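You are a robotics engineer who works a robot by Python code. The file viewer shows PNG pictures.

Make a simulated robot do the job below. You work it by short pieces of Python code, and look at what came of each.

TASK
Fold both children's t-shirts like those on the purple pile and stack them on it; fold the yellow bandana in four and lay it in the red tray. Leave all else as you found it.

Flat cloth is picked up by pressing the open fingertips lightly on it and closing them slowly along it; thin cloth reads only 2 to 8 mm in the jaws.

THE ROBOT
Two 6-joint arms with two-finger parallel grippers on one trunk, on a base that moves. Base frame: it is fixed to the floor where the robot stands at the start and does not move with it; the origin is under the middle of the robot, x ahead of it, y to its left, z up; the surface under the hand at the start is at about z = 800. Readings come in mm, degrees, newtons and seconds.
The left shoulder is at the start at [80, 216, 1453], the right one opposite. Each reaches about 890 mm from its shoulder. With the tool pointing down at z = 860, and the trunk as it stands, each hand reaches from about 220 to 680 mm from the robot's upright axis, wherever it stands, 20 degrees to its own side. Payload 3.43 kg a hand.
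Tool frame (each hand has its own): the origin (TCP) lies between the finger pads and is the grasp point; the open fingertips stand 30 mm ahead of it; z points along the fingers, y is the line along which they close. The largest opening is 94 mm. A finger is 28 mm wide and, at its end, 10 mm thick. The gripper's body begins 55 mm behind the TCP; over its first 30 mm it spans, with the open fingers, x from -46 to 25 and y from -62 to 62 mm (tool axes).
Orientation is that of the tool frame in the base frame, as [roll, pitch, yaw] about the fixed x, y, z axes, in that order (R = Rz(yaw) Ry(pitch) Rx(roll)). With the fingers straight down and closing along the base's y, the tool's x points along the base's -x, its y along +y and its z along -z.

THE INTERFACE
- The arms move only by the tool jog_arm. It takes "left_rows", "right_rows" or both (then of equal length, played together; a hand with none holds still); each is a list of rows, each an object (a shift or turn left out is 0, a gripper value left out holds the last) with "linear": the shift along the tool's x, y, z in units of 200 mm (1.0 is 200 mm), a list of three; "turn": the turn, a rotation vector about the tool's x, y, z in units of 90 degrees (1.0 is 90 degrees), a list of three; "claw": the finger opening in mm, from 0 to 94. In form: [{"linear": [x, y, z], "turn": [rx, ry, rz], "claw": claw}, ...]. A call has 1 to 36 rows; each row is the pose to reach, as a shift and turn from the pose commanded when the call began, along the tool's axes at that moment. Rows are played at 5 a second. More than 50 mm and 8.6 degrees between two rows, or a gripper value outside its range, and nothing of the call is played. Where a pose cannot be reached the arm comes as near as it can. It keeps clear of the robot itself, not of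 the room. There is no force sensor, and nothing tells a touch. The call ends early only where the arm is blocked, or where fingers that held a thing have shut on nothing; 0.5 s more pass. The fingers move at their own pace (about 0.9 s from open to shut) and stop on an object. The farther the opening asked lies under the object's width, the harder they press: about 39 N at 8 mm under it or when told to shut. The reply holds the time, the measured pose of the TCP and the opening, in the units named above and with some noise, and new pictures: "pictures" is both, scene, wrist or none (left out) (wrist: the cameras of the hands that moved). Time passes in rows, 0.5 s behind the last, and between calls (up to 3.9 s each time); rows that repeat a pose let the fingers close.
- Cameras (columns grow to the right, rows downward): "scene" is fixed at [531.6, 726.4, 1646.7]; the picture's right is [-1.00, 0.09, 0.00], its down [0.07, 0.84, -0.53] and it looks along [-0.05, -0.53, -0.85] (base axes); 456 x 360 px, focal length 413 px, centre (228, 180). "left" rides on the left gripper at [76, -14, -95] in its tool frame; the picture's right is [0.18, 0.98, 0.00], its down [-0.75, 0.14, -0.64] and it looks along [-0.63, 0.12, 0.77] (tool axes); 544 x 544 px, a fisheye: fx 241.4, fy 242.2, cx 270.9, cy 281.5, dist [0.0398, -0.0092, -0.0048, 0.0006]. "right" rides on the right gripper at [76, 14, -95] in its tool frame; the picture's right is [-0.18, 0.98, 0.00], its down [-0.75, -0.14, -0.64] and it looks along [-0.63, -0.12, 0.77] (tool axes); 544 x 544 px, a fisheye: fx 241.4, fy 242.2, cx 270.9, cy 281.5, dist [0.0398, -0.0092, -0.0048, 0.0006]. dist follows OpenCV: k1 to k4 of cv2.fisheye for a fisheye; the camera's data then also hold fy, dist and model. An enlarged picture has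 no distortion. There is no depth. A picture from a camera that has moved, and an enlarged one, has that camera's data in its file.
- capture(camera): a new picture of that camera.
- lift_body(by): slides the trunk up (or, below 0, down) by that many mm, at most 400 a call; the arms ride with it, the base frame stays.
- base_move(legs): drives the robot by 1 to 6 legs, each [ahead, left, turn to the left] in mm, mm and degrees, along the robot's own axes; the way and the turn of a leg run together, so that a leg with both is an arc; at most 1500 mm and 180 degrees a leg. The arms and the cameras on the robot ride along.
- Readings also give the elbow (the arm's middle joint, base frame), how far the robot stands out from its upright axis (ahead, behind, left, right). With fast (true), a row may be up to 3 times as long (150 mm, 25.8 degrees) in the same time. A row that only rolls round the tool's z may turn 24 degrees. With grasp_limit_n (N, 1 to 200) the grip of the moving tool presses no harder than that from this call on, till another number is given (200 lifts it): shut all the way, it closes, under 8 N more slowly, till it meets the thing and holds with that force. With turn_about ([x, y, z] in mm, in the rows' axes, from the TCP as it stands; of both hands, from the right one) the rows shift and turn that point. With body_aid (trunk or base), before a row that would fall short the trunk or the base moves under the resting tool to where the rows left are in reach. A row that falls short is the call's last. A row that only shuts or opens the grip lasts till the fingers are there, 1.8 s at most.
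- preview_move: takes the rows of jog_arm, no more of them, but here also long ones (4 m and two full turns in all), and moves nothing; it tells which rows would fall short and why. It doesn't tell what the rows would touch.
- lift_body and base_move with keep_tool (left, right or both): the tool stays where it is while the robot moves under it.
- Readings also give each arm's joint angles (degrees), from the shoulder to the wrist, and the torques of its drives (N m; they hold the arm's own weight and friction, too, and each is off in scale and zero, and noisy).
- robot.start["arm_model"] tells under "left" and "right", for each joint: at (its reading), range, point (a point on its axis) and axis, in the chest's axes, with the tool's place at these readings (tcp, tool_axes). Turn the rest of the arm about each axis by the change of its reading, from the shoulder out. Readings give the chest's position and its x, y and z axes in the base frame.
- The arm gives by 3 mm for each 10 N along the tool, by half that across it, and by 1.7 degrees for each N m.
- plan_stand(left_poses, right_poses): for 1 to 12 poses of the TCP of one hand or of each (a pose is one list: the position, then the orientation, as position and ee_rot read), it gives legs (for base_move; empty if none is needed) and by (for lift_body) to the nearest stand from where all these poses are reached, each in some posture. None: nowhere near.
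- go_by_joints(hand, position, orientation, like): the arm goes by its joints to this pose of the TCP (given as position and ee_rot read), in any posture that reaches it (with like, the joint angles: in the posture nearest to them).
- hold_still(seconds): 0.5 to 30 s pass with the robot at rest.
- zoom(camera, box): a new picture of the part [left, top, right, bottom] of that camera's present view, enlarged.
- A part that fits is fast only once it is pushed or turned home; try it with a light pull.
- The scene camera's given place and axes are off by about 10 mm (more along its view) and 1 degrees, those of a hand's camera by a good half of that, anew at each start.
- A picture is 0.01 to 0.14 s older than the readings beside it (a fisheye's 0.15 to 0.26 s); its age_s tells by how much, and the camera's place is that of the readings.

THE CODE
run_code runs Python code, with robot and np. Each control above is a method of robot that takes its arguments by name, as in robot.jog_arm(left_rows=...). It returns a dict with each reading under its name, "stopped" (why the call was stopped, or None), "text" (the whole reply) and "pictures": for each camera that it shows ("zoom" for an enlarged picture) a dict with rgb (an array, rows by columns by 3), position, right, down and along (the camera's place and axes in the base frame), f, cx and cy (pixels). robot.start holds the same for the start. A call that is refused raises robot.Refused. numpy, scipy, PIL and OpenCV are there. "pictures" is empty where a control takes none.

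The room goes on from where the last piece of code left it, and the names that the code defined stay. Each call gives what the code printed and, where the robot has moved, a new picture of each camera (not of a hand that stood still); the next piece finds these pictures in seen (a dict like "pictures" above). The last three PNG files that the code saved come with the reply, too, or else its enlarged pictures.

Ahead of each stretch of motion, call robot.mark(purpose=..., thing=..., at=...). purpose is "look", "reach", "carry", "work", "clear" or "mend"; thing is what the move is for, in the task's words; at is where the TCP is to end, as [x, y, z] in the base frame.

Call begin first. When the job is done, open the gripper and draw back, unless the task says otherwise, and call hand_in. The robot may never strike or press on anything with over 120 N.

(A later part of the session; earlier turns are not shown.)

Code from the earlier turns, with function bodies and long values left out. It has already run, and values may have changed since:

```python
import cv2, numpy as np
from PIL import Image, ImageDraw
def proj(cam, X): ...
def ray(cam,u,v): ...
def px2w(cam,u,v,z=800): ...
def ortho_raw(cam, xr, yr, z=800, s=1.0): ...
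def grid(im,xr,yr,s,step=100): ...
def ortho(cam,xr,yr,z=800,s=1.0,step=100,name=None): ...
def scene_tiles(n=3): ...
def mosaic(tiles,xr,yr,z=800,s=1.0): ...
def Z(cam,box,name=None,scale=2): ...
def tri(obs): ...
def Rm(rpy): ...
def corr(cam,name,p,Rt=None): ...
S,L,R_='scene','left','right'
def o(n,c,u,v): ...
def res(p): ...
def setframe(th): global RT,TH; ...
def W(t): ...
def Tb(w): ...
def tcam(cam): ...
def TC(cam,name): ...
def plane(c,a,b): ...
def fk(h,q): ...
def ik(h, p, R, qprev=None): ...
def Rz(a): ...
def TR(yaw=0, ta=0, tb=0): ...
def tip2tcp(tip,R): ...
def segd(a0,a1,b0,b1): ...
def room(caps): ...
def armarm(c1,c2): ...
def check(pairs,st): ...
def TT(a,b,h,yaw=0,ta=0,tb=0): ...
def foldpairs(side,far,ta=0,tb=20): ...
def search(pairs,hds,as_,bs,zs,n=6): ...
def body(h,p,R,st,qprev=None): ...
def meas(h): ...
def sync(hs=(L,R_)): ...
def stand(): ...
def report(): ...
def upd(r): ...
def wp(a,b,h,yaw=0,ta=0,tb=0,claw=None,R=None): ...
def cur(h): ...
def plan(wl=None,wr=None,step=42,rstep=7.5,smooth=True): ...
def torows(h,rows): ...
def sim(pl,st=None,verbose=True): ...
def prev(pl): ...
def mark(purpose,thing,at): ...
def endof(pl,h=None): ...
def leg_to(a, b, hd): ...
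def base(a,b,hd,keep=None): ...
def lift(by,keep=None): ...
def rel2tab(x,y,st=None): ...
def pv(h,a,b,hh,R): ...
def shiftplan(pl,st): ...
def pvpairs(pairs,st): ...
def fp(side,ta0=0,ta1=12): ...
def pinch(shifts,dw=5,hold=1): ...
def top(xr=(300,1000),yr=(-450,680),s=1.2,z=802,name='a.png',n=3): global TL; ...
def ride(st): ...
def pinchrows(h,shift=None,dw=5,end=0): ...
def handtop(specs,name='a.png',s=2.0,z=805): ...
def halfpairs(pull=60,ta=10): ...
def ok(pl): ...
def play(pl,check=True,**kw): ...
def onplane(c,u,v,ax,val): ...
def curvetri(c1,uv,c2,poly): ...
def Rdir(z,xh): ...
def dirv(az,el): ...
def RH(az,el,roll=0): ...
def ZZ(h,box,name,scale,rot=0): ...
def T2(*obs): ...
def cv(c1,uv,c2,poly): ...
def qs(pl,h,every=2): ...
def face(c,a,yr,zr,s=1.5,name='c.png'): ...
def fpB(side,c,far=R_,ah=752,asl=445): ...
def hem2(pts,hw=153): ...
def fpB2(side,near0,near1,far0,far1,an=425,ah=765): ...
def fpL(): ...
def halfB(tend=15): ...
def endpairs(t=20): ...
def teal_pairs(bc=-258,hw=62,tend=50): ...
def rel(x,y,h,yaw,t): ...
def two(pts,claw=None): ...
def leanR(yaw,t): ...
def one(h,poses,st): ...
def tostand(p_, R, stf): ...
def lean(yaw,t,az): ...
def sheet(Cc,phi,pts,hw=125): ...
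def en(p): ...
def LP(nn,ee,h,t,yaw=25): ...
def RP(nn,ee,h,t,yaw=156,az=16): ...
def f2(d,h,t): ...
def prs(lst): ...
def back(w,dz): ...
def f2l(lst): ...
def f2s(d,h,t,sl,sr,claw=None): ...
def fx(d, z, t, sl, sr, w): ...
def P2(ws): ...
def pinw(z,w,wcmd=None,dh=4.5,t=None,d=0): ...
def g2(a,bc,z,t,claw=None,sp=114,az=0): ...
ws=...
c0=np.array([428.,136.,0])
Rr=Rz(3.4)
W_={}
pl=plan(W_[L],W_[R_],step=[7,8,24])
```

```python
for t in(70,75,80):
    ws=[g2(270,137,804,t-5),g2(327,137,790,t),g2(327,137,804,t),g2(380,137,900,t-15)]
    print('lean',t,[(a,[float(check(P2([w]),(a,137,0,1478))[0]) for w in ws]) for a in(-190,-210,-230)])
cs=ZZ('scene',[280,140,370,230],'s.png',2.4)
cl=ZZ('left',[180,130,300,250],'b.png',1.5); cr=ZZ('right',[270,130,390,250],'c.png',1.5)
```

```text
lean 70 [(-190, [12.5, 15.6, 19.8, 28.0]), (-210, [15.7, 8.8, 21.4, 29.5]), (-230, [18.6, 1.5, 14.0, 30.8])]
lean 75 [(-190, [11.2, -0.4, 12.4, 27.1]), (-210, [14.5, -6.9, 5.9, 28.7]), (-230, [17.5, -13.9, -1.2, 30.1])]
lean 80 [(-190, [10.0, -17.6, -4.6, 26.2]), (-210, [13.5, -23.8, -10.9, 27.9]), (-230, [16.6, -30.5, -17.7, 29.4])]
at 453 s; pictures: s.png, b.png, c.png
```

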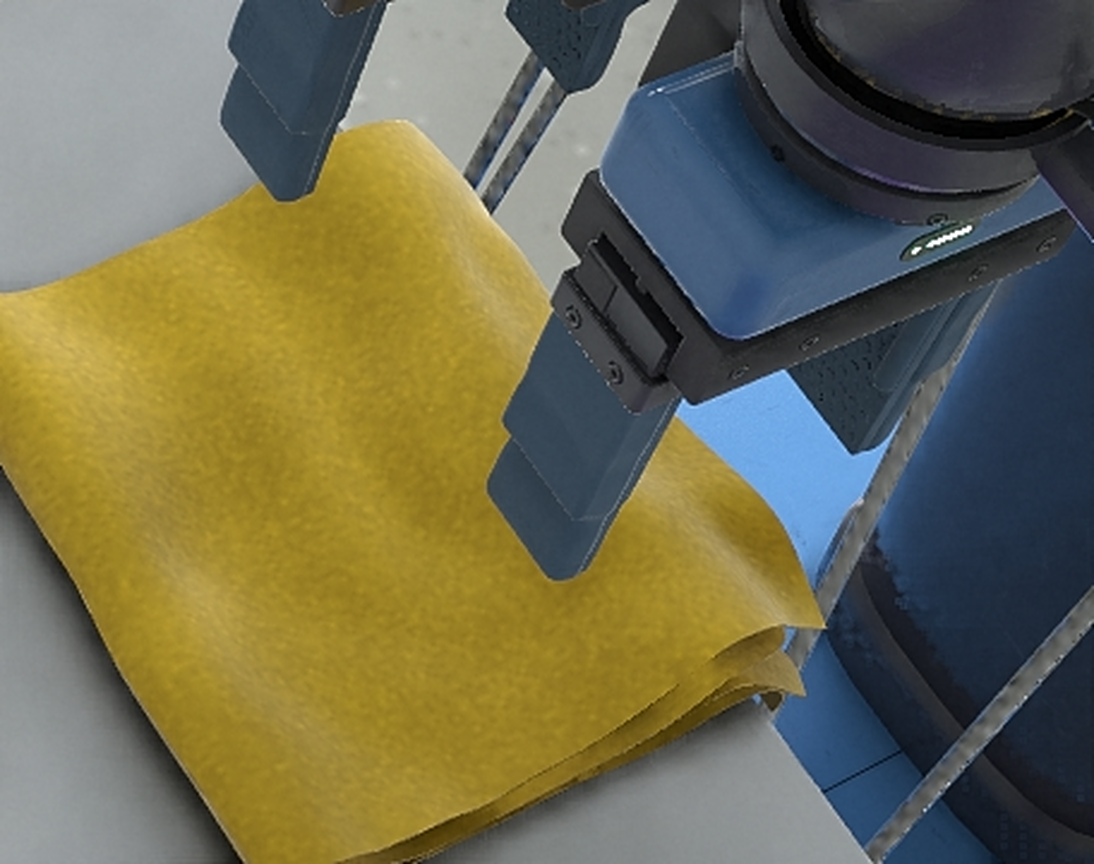

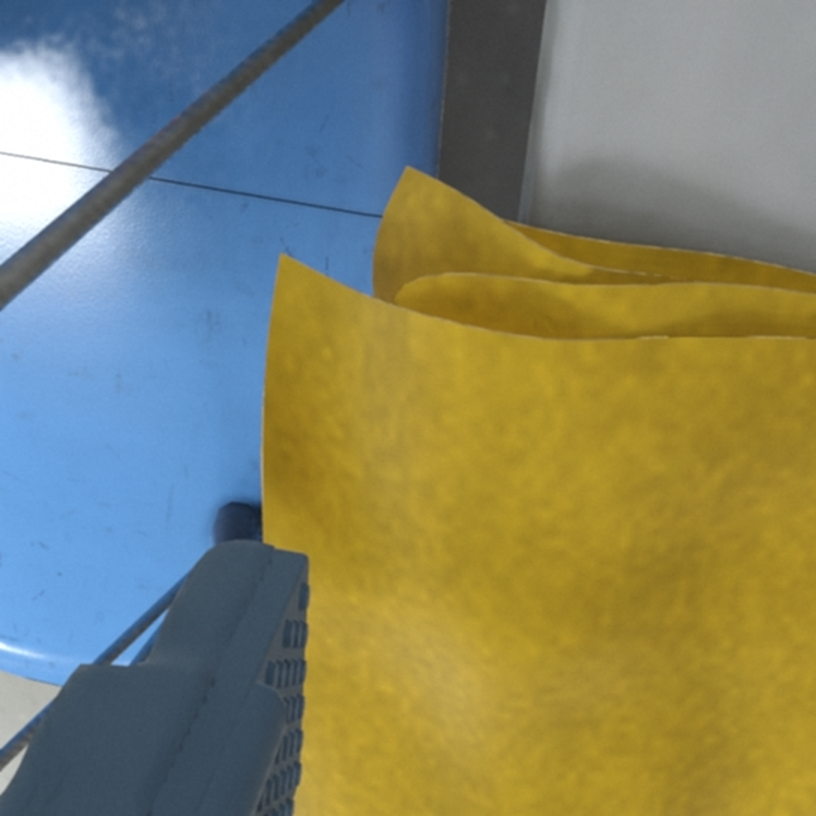

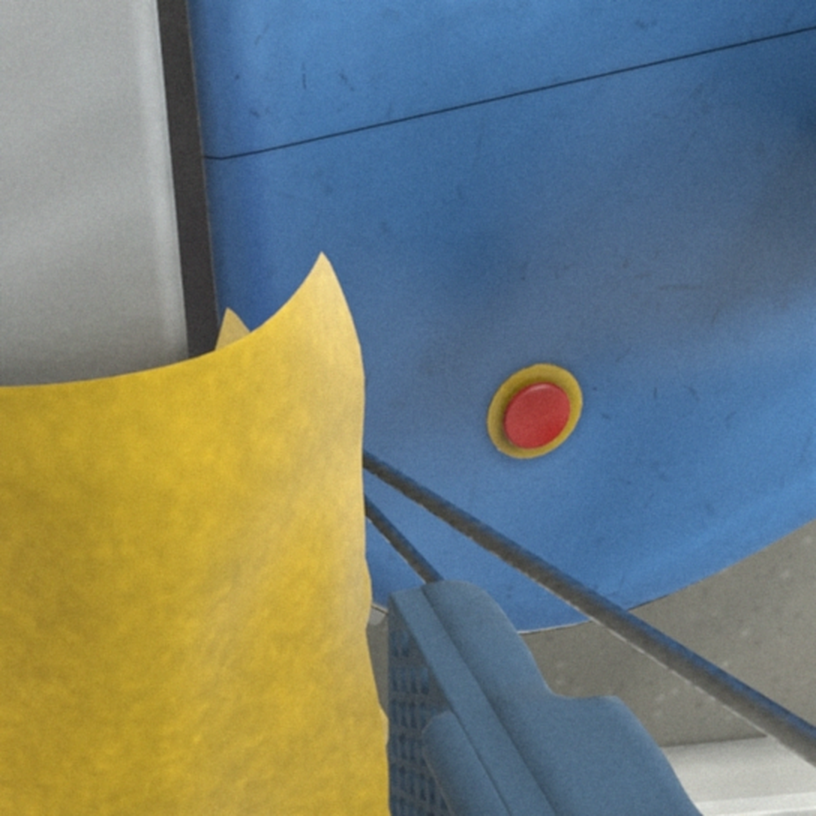

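```python
print('top L',T2((cs,824,627),(cl,282,254)),'2nd L',T2((cs,806,695),(cl,407,166)))
for n,c,uv in(('topR',cr,(322,252)),('botR',cr,(228,308)),('topR edge',cr,(365,450)),('topR edge2',cr,(370,620))):
    print(n,[onplane(c,uv[0]/c['k'],uv[1]/c['k'],2,z).tolist() for z in(800,790,780,770,760)])
for c,uv in((cl,(545,20)),(cl,(525,200)),(cr,(160,20)),(cr,(186,340))): print('edge top',onplane(c,uv[0]/c['k'],uv[1]/c['k'],2,799))
for c,uv in((cl,(449,20)),(cl,(440,160)),(cr,(190,20)),(cr,(217,320))): print('edge bottom',[onplane(c,uv[0]/c['k'],uv[1]/c['k'],0,a).tolist() for a in(329,331)])
print(cl['position'],cr['position'])
```

```text
top L (array([300.2, 215.9, 790.4]), array([0.4, 0.4])) 2nd L (array([315.8, 229.4, 792.3]), array([0.3, 0.3]))
topR [[314.0, 43.0, 800.0], [313.0, 45.0, 790.0], [313.0, 47.0, 780.0], [312.0, 49.0, 770.0], [311.0, 51.0, 760.0]]
botR [[327.0, 47.0, 800.0], [327.0, 50.0, 790.0], [327.0, 52.0, 780.0], [327.0, 55.0, 770.0], [327.0, 57.0, 760.0]]
topR edge [[309.0, 69.0, 800.0], [308.0, 73.0, 790.0], [307.0, 77.0, 780.0], [306.0, 80.0, 770.0], [305.0, 84.0, 760.0]]
topR edge2 [[308.0, 96.0, 800.0], [307.0, 101.0, 790.0], [306.0, 106.0, 780.0], [305.0, 111.0, 770.0], [304.0, 116.0, 760.0]]
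edge top [331. 249. 799.]
edge top [331. 230. 799.]
edge top [333.  14. 799.]
edge top [333.  51. 799.]
edge bottom [[329.0, 176.0, 5.0], [331.0, 161.0, -160.0]]
edge bottom [[329.0, 127.0, 153.0], [331.0, 104.0, 14.0]]
edge bottom [[329.0, 15.0, 791.0], [331.0, 27.0, 626.0]]
edge bottom [[329.0, 61.0, 748.0], [331.0, 111.0, 547.0]]
[316.98702661 263.88150919 993.27705386] [3.26548709e+02 8.43400286e-01 9.94392649e+02]
at 453 s; pictures: none, as the robot has not moved
```

```python
top((280,540),(0,280),3.2,805,'b.png')
```

```text
at 453 s; pictures: b.png
```

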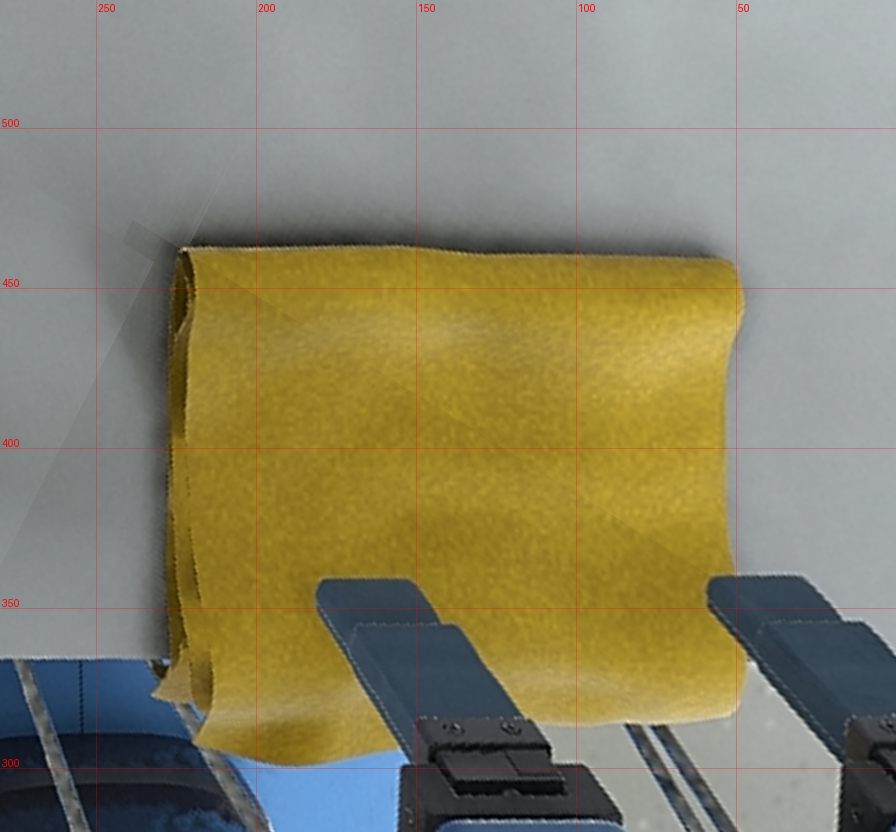

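```python
AZ=-1.6
ws=[g2(425,137.5,846,0,48,az=AZ),g2(450.3,137.5,820,-2,38,az=AZ),g2(450.3,137.5,804,-2,38,az=AZ),g2(450.3,137.5,797.3,-2,38,az=AZ)]
pl=plan([a for a,b in ws],[b for a,b in ws],step=[30,20,10,4]); sim(pl)
mark('reach','yellow bandana',endof(pl,L))
play(pl); report()
cl=ZZ('left',[180,130,380,330],'b.png',1.5); cr=ZZ('right',[180,130,380,330],'c.png',1.5)
```

```text
9 rows {'reach': (13.0, 'right', 0, 'j1'), 'room': (95, 'left', 8, 'table/3'), 'arms': (24, 8), 'dq': (5.4, 'left', 3)}
t 454.7 stand [8.5200e+01 1.0980e+02 1.0000e+00 1.4786e+03] stopped None
  left tip [451.1 194.3 801.5] err [-0.7 -0.3  4.2] ang 0.4 open 37.6 q [-25.0, -3.0, 0.0, 86.0, 1.0, -85.0, -68.0] tq [-1.6, 8.13, -1.07, 3.3, 0.07, 0.69, -0.19]
  right tip [447.8  81.3 801.5] err [-0.9  0.6  4.2] ang 0.3 open 37.8 q [-32.0, -1.0, 0.0, 83.0, 1.0, -84.0, -56.0] tq [-0.56, 6.3, -0.05, 6.21, 0.26, 0.46, 0.13]
at 455 s; pictures: scene, right, left, b.png, c.png
```

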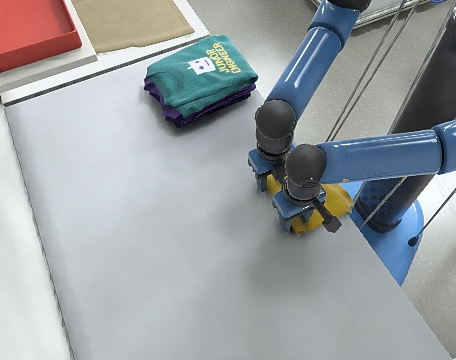

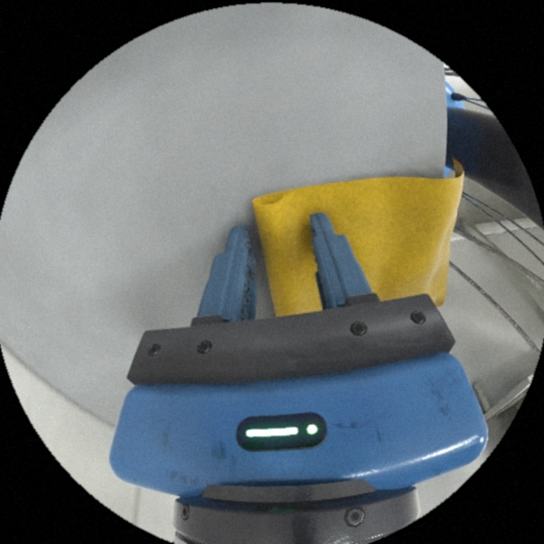

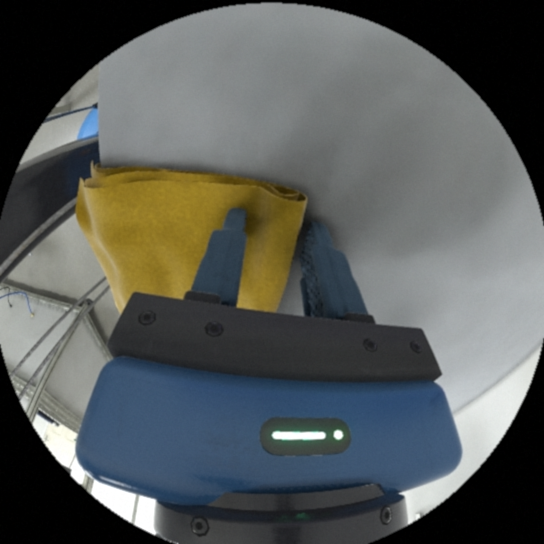

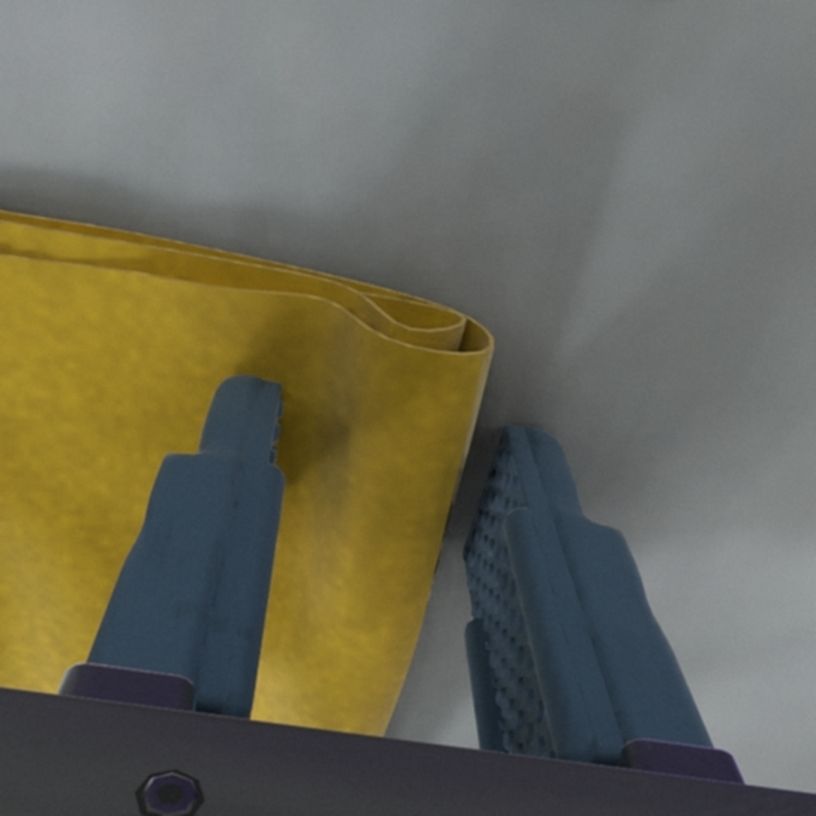

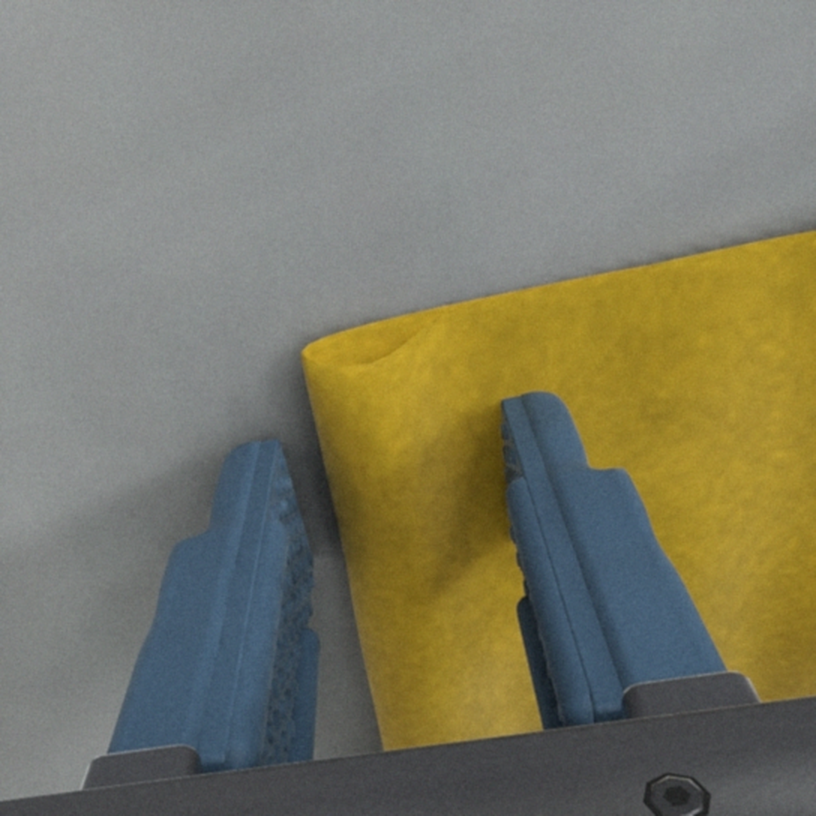

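```python
e=np.array([np.cos(np.radians(AZ)),np.sin(np.radians(AZ)),0])
pinch({L:-e,R_:-e}); report()
cl=ZZ('left',[180,130,380,330],'b.png',1.5); cr=ZZ('right',[180,130,380,330],'c.png',1.5)
```

```text
t 457.1 stand [8.5200e+01 1.0950e+02 1.0000e+00 1.4783e+03] stopped None
  left tip [435.8 194.1 802.2] err [ 0.8 -0.8  4.9] ang 0.2 open 11.8 q [-26.0, -6.0, 0.0, 88.0, 1.0, -84.0, -67.0] tq [-2.2, 3.8, -1.1, 2.54, 0.04, -0.55, -0.1]
  right tip [433.1  82.4 802. ] err [1.1 1.3 4.7] ang 0.5 open 2.1 q [-34.0, -3.0, 0.0, 86.0, 1.0, -84.0, -54.0] tq [-0.87, 3.47, -0.28, 4.31, 0.27, -0.68, 0.14]
at 458 s; pictures: scene, right, left, b.png, c.png
```

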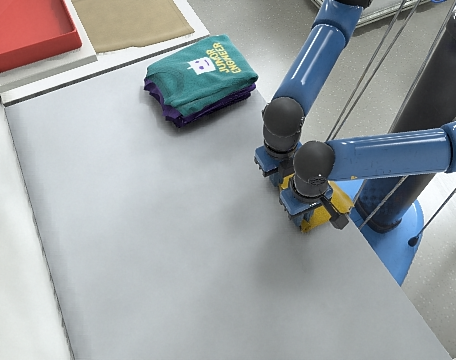

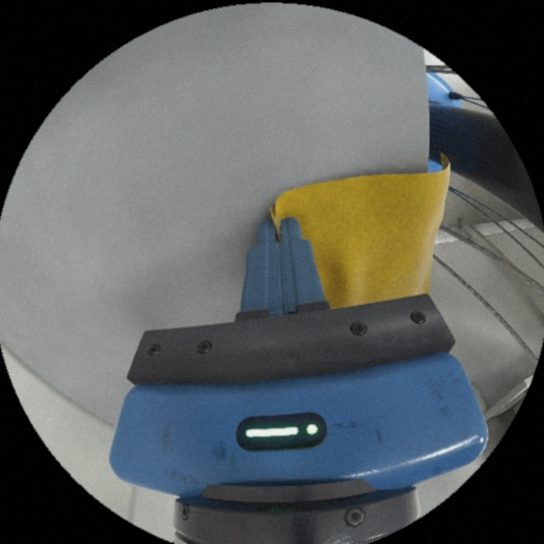

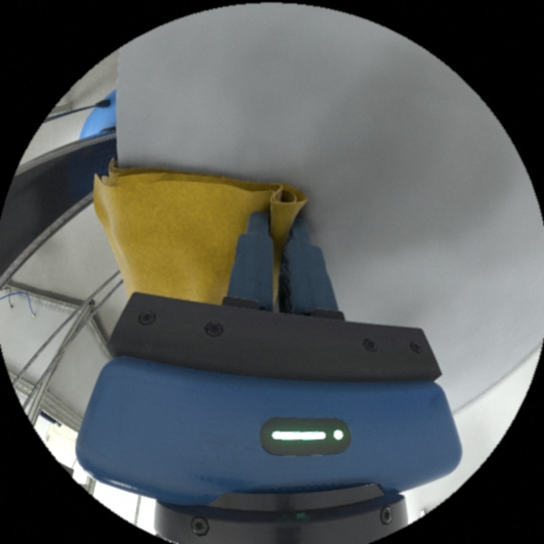

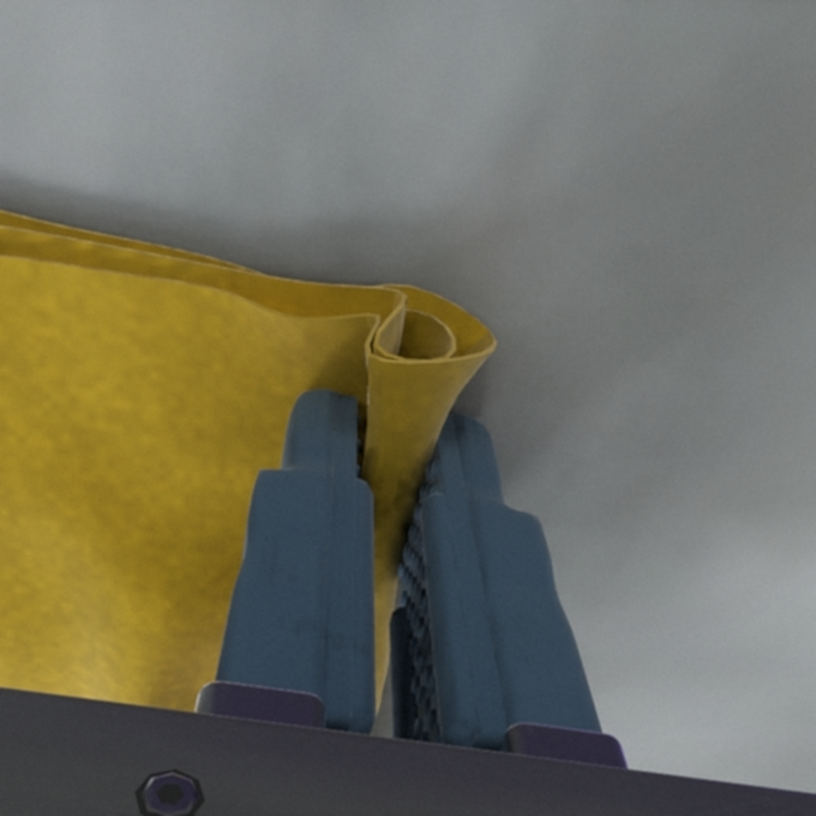

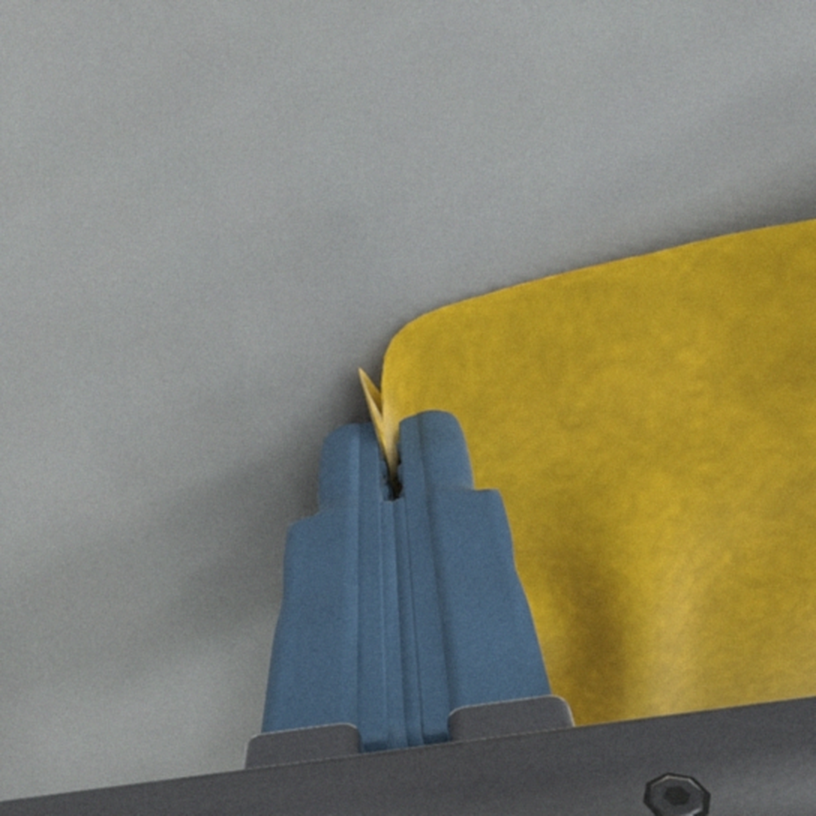

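```python
ws=[g2(433.5,137.5,806,-2,0,az=AZ),g2(430,137.5,850,4,0,az=AZ),g2(440,137.5,930,16,0,az=-1),g2(470,137.5,1010,28,0)]
pl=plan([a for a,b in ws],[b for a,b in ws],step=[5,16,28,32]); sim(pl)
mark('carry','yellow bandana',[795,-201,1170])
play(pl); report()
il=robot.capture(camera='left')['pictures']['left']; ir=robot.capture(camera='right')['pictures']['right']
cs=ZZ('scene',[220,110,380,250],'s.png',2.2)
cl=ZZ('left',[130,130,410,370],'b.png',1.5); cr=ZZ('right',[150,130,430,370],'c.png',1.5)
```

```text
11 rows {'reach': (12.9, 'right', 10, 'j1'), 'room': (98, 'right', 0, 'table/3'), 'arms': (24, 10), 'dq': (6.1, 'left', 6)}
t 460.6 stand [8.6700e+01 1.1000e+02 1.0000e+00 1.4782e+03] stopped None
  left tip [ 469.9  194.4 1011.3] err [-0.   0.   1.3] ang 0.3 open 10.9 q [-35.0, -16.0, 0.0, 131.0, -15.0, -91.0, -60.0] tq [-2.17, 4.33, -1.07, 5.25, -0.32, 0.88, -0.09]
  right tip [ 469.3   79.9 1010.9] err [-0.7 -0.6  0.9] ang 0.2 open 2.1 q [-43.0, -12.0, 0.0, 127.0, -19.0, -94.0, -51.0] tq [-0.74, 5.87, -0.08, 8.84, -0.17, 0.5, 0.23]
at 462 s; pictures: scene, right, left, s.png, b.png, c.png
```

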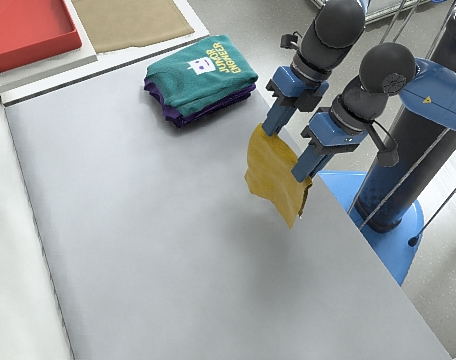

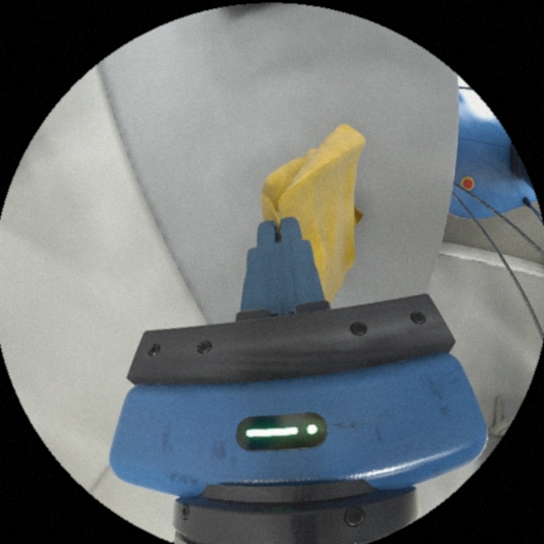

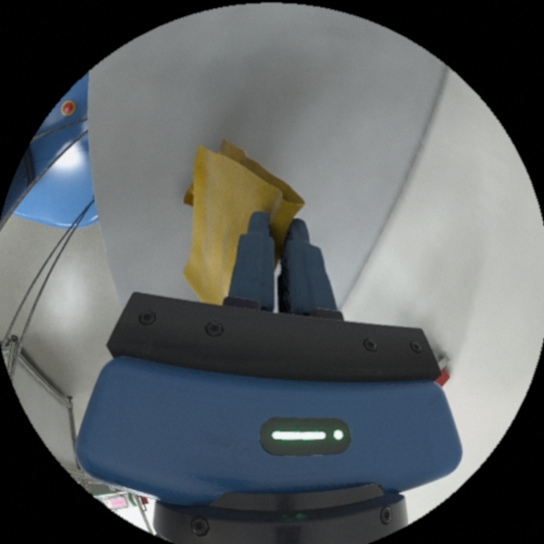

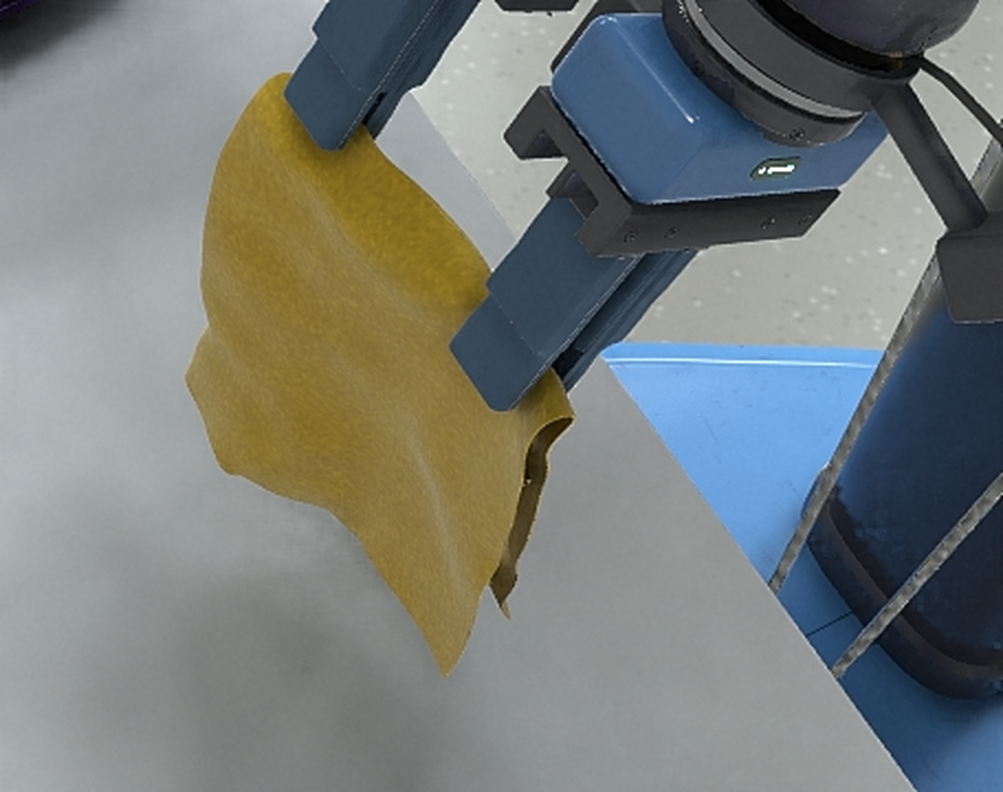

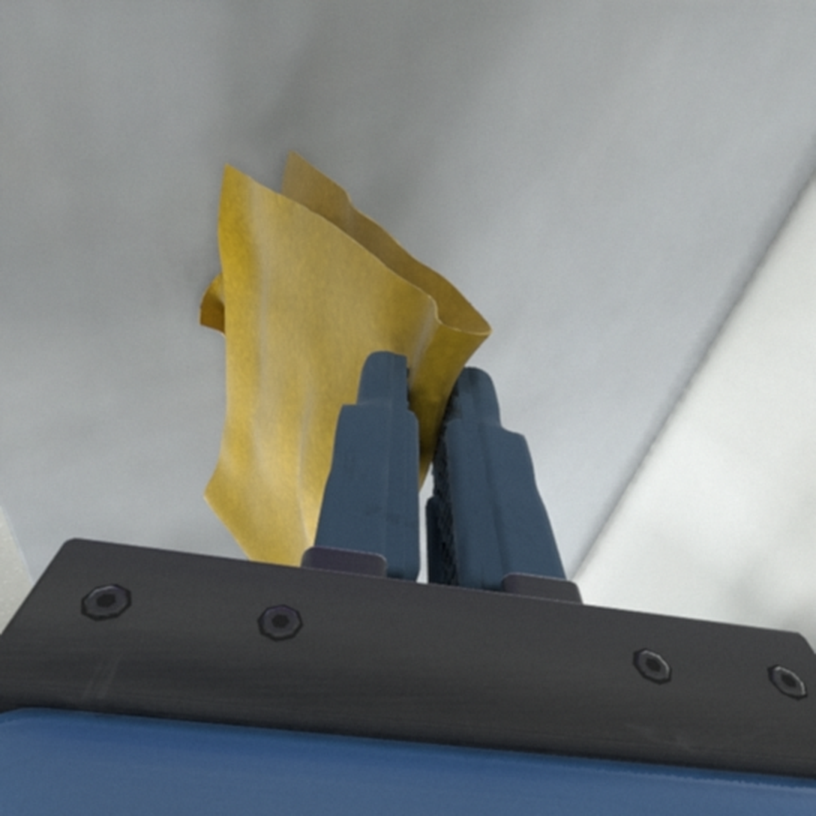

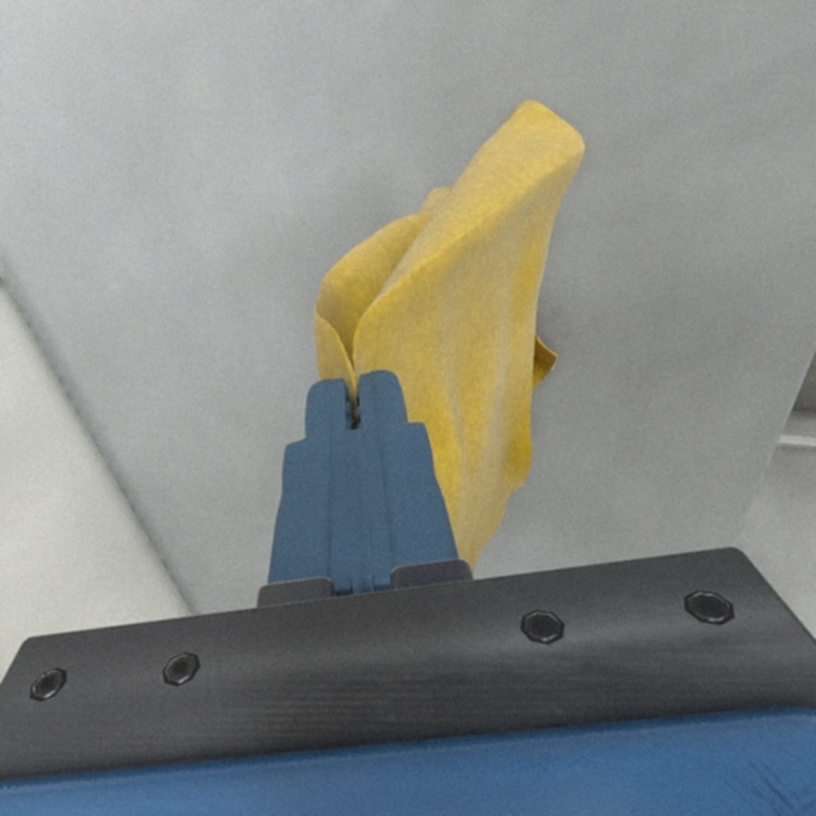

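```python
for a in((446,677),(508,617)):
    for b in((227,165),(293,150),(200,322)):
        print(a,b,T2((cs,*a),(cl,*b)))
print('fold end',T2((cs,572,418),(cl,490,333)))
print('LR spike',T2((cl,200,322),(cr,557,357)))
for a in((206,495),):
    for b in((527,100),(585,148),(435,188)): print(a,b,T2((cl,*a),(cr,*b)))
for a in((187,378),(226,472),(208,328)):
    for b in((527,100),(585,148),(435,188),(430,192)): print('s',a,b,T2((cs,*a),(cr,*b)))
cs2=ZZ('scene',[235,115,325,240],'s.png',2.4)
cl2=ZZ('left',[170,130,320,280],'b.png',1.7); cr2=ZZ('right',[240,110,390,260],'c.png',1.7)
```

```text
(446, 677) (227, 165) (array([468.9, 205.8, 805.2]), array([0.8, 0.8]))
(446, 677) (293, 150) (array([485.3, 222.6, 852.8]), array([0.1, 0.1]))
(446, 677) (200, 322) (array([456.9, 168.1, 807.1]), array([38.1, 38.1]))
(508, 617) (227, 165) (array([455.6, 215.7, 862. ]), array([0.5, 0.5]))
(508, 617) (293, 150) (array([469.9, 229.1, 898.7]), array([1.2, 1.2]))
(508, 617) (200, 322) (array([445.2, 182.9, 858.9]), array([30., 30.]))
fold end (array([ 468.4,  224.6, 1030. ]), array([0.5, 0.5]))
LR spike (array([447.3, 141. , 837.9]), array([1., 1.]))
(206, 495) (527, 100) (array([454.7,  28.4, 842.6]), array([11.6, 11.6]))
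(206, 495) (585, 148) (array([440.4,  44.8, 858.5]), array([0.3, 0.3]))
(206, 495) (435, 188) (array([463.9,  51.5, 881.1]), array([28.1, 28.1]))
s (187, 378) (527, 100) (array([484. ,  30.9, 781.2]), array([4.3, 4.3]))
s (187, 378) (585, 148) (array([470.1,  43.8, 786.8]), array([22.8, 22.8]))
s (187, 378) (435, 188) (array([507.2,  57.5, 840.2]), array([2.2, 2.2]))
s (187, 378) (430, 192) (array([508.4,  58.7, 843.1]), array([2.7, 2.7]))
s (226, 472) (527, 100) (array([485.2,  44.9, 730.2]), array([9.8, 9.8]))
s (226, 472) (585, 148) (array([468.8,  58.8, 729.7]), array([11.7, 11.7]))
s (226, 472) (435, 188) (array([511.3,  74.2, 802.7]), array([16., 16.]))
s (226, 472) (430, 192) (array([512.6,  75.5, 806.2]), array([16.4, 16.4]))
s (208, 328) (527, 100) (array([475.7,  28.9, 812.9]), array([2.8, 2.8]))
s (208, 328) (585, 148) (array([463. ,  40.5, 817.1]), array([19.7, 19.7]))
s (208, 328) (435, 188) (array([497.3,  53.3, 864.9]), array([3., 3.]))
s (208, 328) (430, 192) (array([498.5,  54.4, 867.4]), array([3.4, 3.4]))
at 462 s; pictures: s.png, b.png, c.png
```

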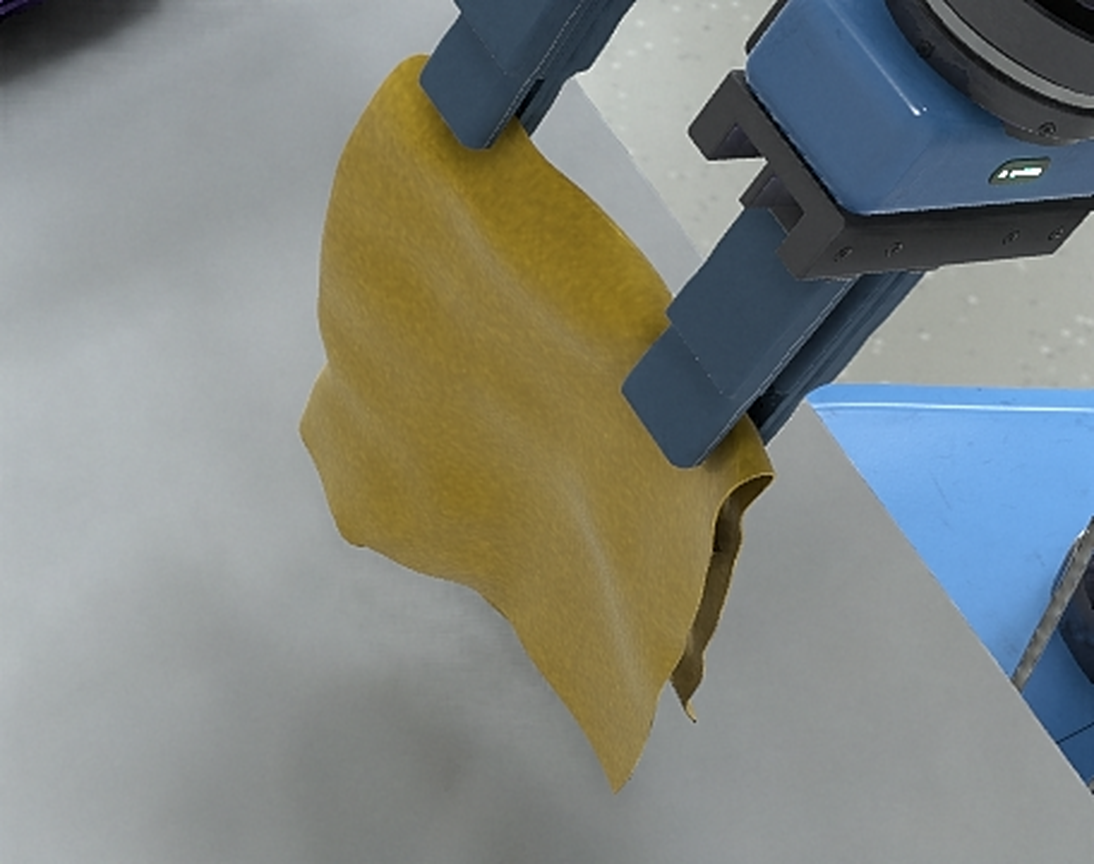

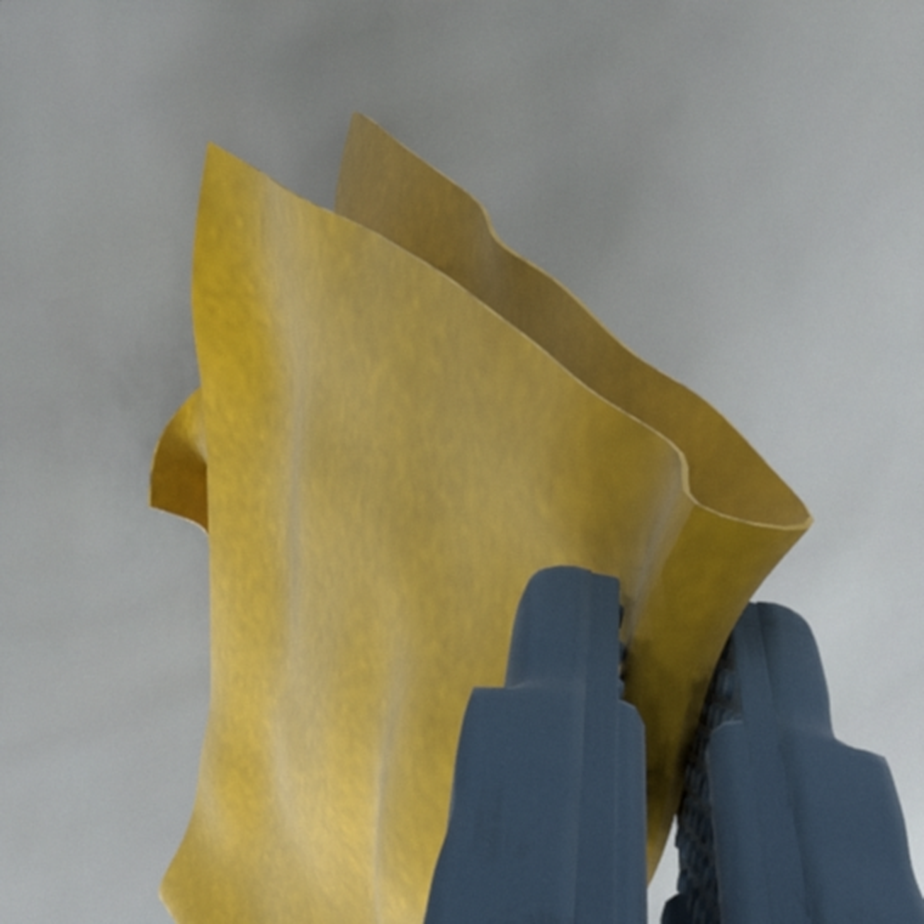

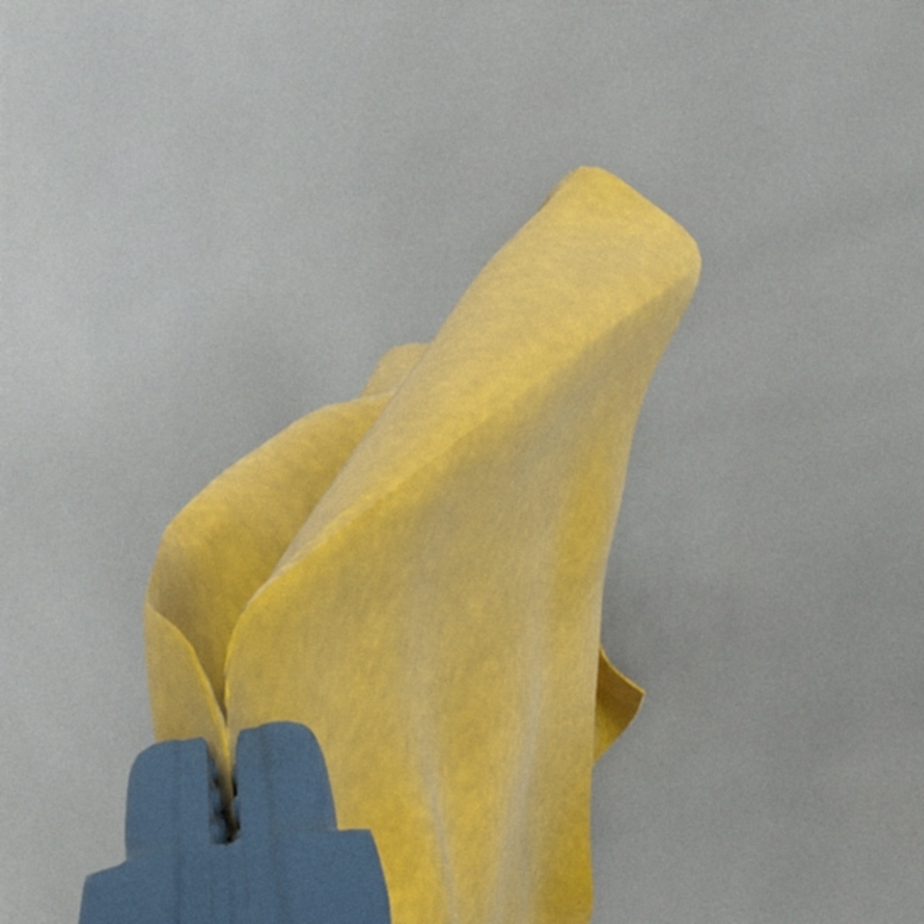

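```python
def ed(az): return np.array([np.cos(np.radians(az)),np.sin(np.radians(az))])
st=stand()
def fm(c): return tuple(float(x) if not isinstance(x,str) else x for x in c)
for th in(30,45,60,75,90):
  e=ed(th); n=ed(th+90)
  for F in([470,130],[500,110],[530,130]):
    F=np.array(F,float)
    lay=[g2(*(F+150*e),975,30,az=th),g2(*(F+80*e),880,32,az=th),g2(*F,812,35,az=th)]
    Pk=F-65*n+72*e
    pk=[g2(*Pk,801,-4,az=th-90),g2(*Pk,850,0,az=th-90)]
    print(th,F,'lay',fm(check(P2(lay),st)),'pick',fm(check(P2(pk),st)))
```

```text
30 [470. 130.] lay (2.0, 82.0, 'table/3', 24.0) pick (10.0, 99.0, 'table/3', 11.0)
30 [500. 110.] lay (4.3, 82.0, 'table/3', 24.0) pick (-17.1, 99.0, 'table/3', 14.0)
30 [530. 130.] lay (10.9, 82.0, 'table/3', 24.0) pick (-32.5, 99.0, 'table/3', 12.0)
45 [470. 130.] lay (-0.7, 82.0, 'table/3', 24.0) pick (23.5, 99.0, 'table/3', 21.0)
45 [500. 110.] lay (1.6, 82.0, 'table/3', 20.0) pick (-2.8, 99.0, 'table/3', 23.0)
45 [530. 130.] lay (7.6, 82.0, 'table/3', 21.0) pick (-19.5, 99.0, 'table/3', 21.0)
60 [470. 130.] lay (-1.2, 82.0, 'table/3', 6.0) pick (26.4, 99.0, 'table/3', 24.0)
60 [500. 110.] lay (0.9, 82.0, 'table/3', 0.0) pick (16.1, 99.0, 'table/3', 24.0)
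60 [530. 130.] lay (6.3, 82.0, 'table/3', 3.0) pick (-1.5, 99.0, 'table/3', 24.0)
75 [470. 130.] lay (-0.2, 82.0, 'table/3', -15.0) pick (24.7, 99.0, 'table/3', 24.0)
75 [500. 110.] lay (1.7, 82.0, 'table/3', -20.0) pick (28.0, 99.0, 'table/3', 24.0)
75 [530. 130.] lay (4.5, 82.0, 'table/3', -16.0) pick (13.8, 99.0, 'table/3', 24.0)
90 [470. 130.] lay (-7.1, 82.0, 'table/3', -32.0) pick (22.7, 99.0, 'table/3', 24.0)
90 [500. 110.] lay (-7.9, 82.0, 'table/3', -33.0) pick (25.8, 99.0, 'table/3', 24.0)
90 [530. 130.] lay (-7.7, 82.0, 'table/3', -30.0) pick (6.8, 99.0, 'table/3', 24.0)
at 462 s; pictures: none, as the robot has not moved
```

```python
for th in(40,45,50):
  e=ed(th); n=ed(th+90)
  for F in([470,130],[480,160],[470,90],[485,125]):
    F=np.array(F,float)
    lay=[g2(*(F+150*e),975,26,az=th),g2(*(F+80*e),880,24,az=th),g2(*F,810,22,az=th),g2(*(F-20*e),840,15,az=th)]
    Pk=F-65*n+72*e
    pk=[g2(*Pk,801,-4,az=th-90),g2(*Pk,850,0,az=th-90)]
    print(th,F,'lay',[float(check(P2([w]),st)[0]) for w in lay],check(P2(lay),st)[3],'pick',fm(check(P2(pk),st)))
```

```text
40 [470. 130.] lay [18.9, 22.8, 9.1, 10.5] 24 pick (18.5, 99.0, 'table/3', 19.0)
40 [480. 160.] lay [20.8, 24.8, 14.9, 16.3] 24 pick (18.8, 99.0, 'table/3', 16.0)
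40 [470.  90.] lay [16.8, 16.9, 4.1, 5.4] 24 pick (6.7, 99.0, 'table/3', 22.0)
40 [485. 125.] lay [19.1, 23.4, 10.5, 11.8] 24 pick (6.7, 99.0, 'table/3', 19.0)
45 [470. 130.] lay [16.8, 21.8, 8.1, 9.5] 24 pick (23.5, 99.0, 'table/3', 21.0)
45 [480. 160.] lay [18.9, 24.9, 13.7, 15.1] 24 pick (23.2, 99.0, 'table/3', 19.0)
45 [470.  90.] lay [14.5, 16.0, 3.4, 4.6] 21 pick (12.4, 99.0, 'table/3', 24.0)
45 [485. 125.] lay [17.0, 22.5, 9.5, 10.8] 24 pick (11.7, 99.0, 'table/3', 22.0)
50 [470. 130.] lay [14.5, 20.8, 7.3, 8.6] 22 pick (25.9, 99.0, 'table/3', 24.0)
50 [480. 160.] lay [16.8, 24.9, 12.7, 14.1] 24 pick (24.6, 99.0, 'table/3', 21.0)
50 [470.  90.] lay [12.1, 15.1, 2.7, 3.9] 15 pick (18.6, 99.0, 'table/3', 24.0)
50 [485. 125.] lay [14.7, 21.6, 8.7, 9.9] 20 pick (17.3, 99.0, 'table/3', 24.0)
at 462 s; pictures: none, as the robot has not moved
```

```python
TH4=48; e4=ed(TH4); n4=ed(TH4+90); F4=np.array([480.,160.])
def lay4(s,z,t,claw=0): return g2(*(F4+s*e4),z,t,claw,az=TH4)
ws=[g2(545,225,1005,27,0,az=26),lay4(178,985,26),lay4(150,955,26),lay4(112,920,25),lay4(60,866,24),lay4(20,826,22),lay4(0,812,22)]
pl=plan([a for a,b in ws],[b for a,b in ws],step=[30,28,20,22,22,20,12]); sim(pl)
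mark('mend','yellow bandana',endof(pl,L))
play(pl); report()
ws=[lay4(-2,815,22,26),lay4(-2,815,22,26),lay4(-10,850,16,32),g2(520,150,885,4,48,az=10)]
pl=plan([a for a,b in ws],[b for a,b in ws],step=[2,10,18,30]); sim(pl)
play(pl); report()
top((350,720),(30,400),2.4,805,'a.png')
il=robot.capture(camera='left')['pictures']['left']; ir=robot.capture(camera='right')['pictures']['right']
Image.fromarray(np.hstack([il['rgb'],ir['rgb']])).resize((1632,816),Image.LANCZOS).save('h.png')
```

```text
25 rows {'reach': (13.1, 'left', 24, 'j1'), 'room': (99, 'right', 24, 'table/3'), 'arms': (23, 6), 'dq': (8.0, 'right', 6)}
t 467.4 stand [8.6400e+01 1.0980e+02 1.0000e+00 1.4782e+03] stopped None
  left tip [436.6 198.4 813. ] err [-1.   0.3  1. ] ang 0.1 open 10.5 q [-43.0, -9.0, 0.0, 90.0, -22.0, -82.0, 3.0] tq [-1.42, 8.79, -0.86, 5.02, -0.23, 0.14, -0.2]
  right tip [522.1 122.1 812.7] err [-0.2  0.1  0.7] ang 0.2 open 1.9 q [-28.0, -2.0, 0.0, 83.0, 8.0, -61.0, -112.0] tq [0.21, 8.67, 0.28, 8.77, 0.31, 0.58, 0.0]
12 rows {'reach': (12.7, 'left', 1, 'j1'), 'room': (101, 'right', 0, 'table/3'), 'arms': (18, 9), 'dq': (9.9, 'left', 9)}
t 470.6 stand [8.5400e+01 1.0990e+02 1.0000e+00 1.4782e+03] stopped None
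  left tip [509.  206.  886.1] err [-1.1 -0.1  1.1] ang 0.3 open 48.5 q [-21.0, -0.0, 0.0, 98.0, -2.0, -94.0, -60.0] tq [-1.68, 11.63, -1.16, 5.4, -0.07, 0.33, -0.06]
  right tip [529.   93.9 886.5] err [-0.9 -0.1  1.5] ang 0.4 open 47.9 q [-28.0, 6.0, 0.0, 90.0, -1.0, -93.0, -71.0] tq [-1.07, 10.55, -0.04, 9.58, 0.11, -0.03, 0.23]
at 471 s; pictures: scene, right, left, a.png, h.png
```

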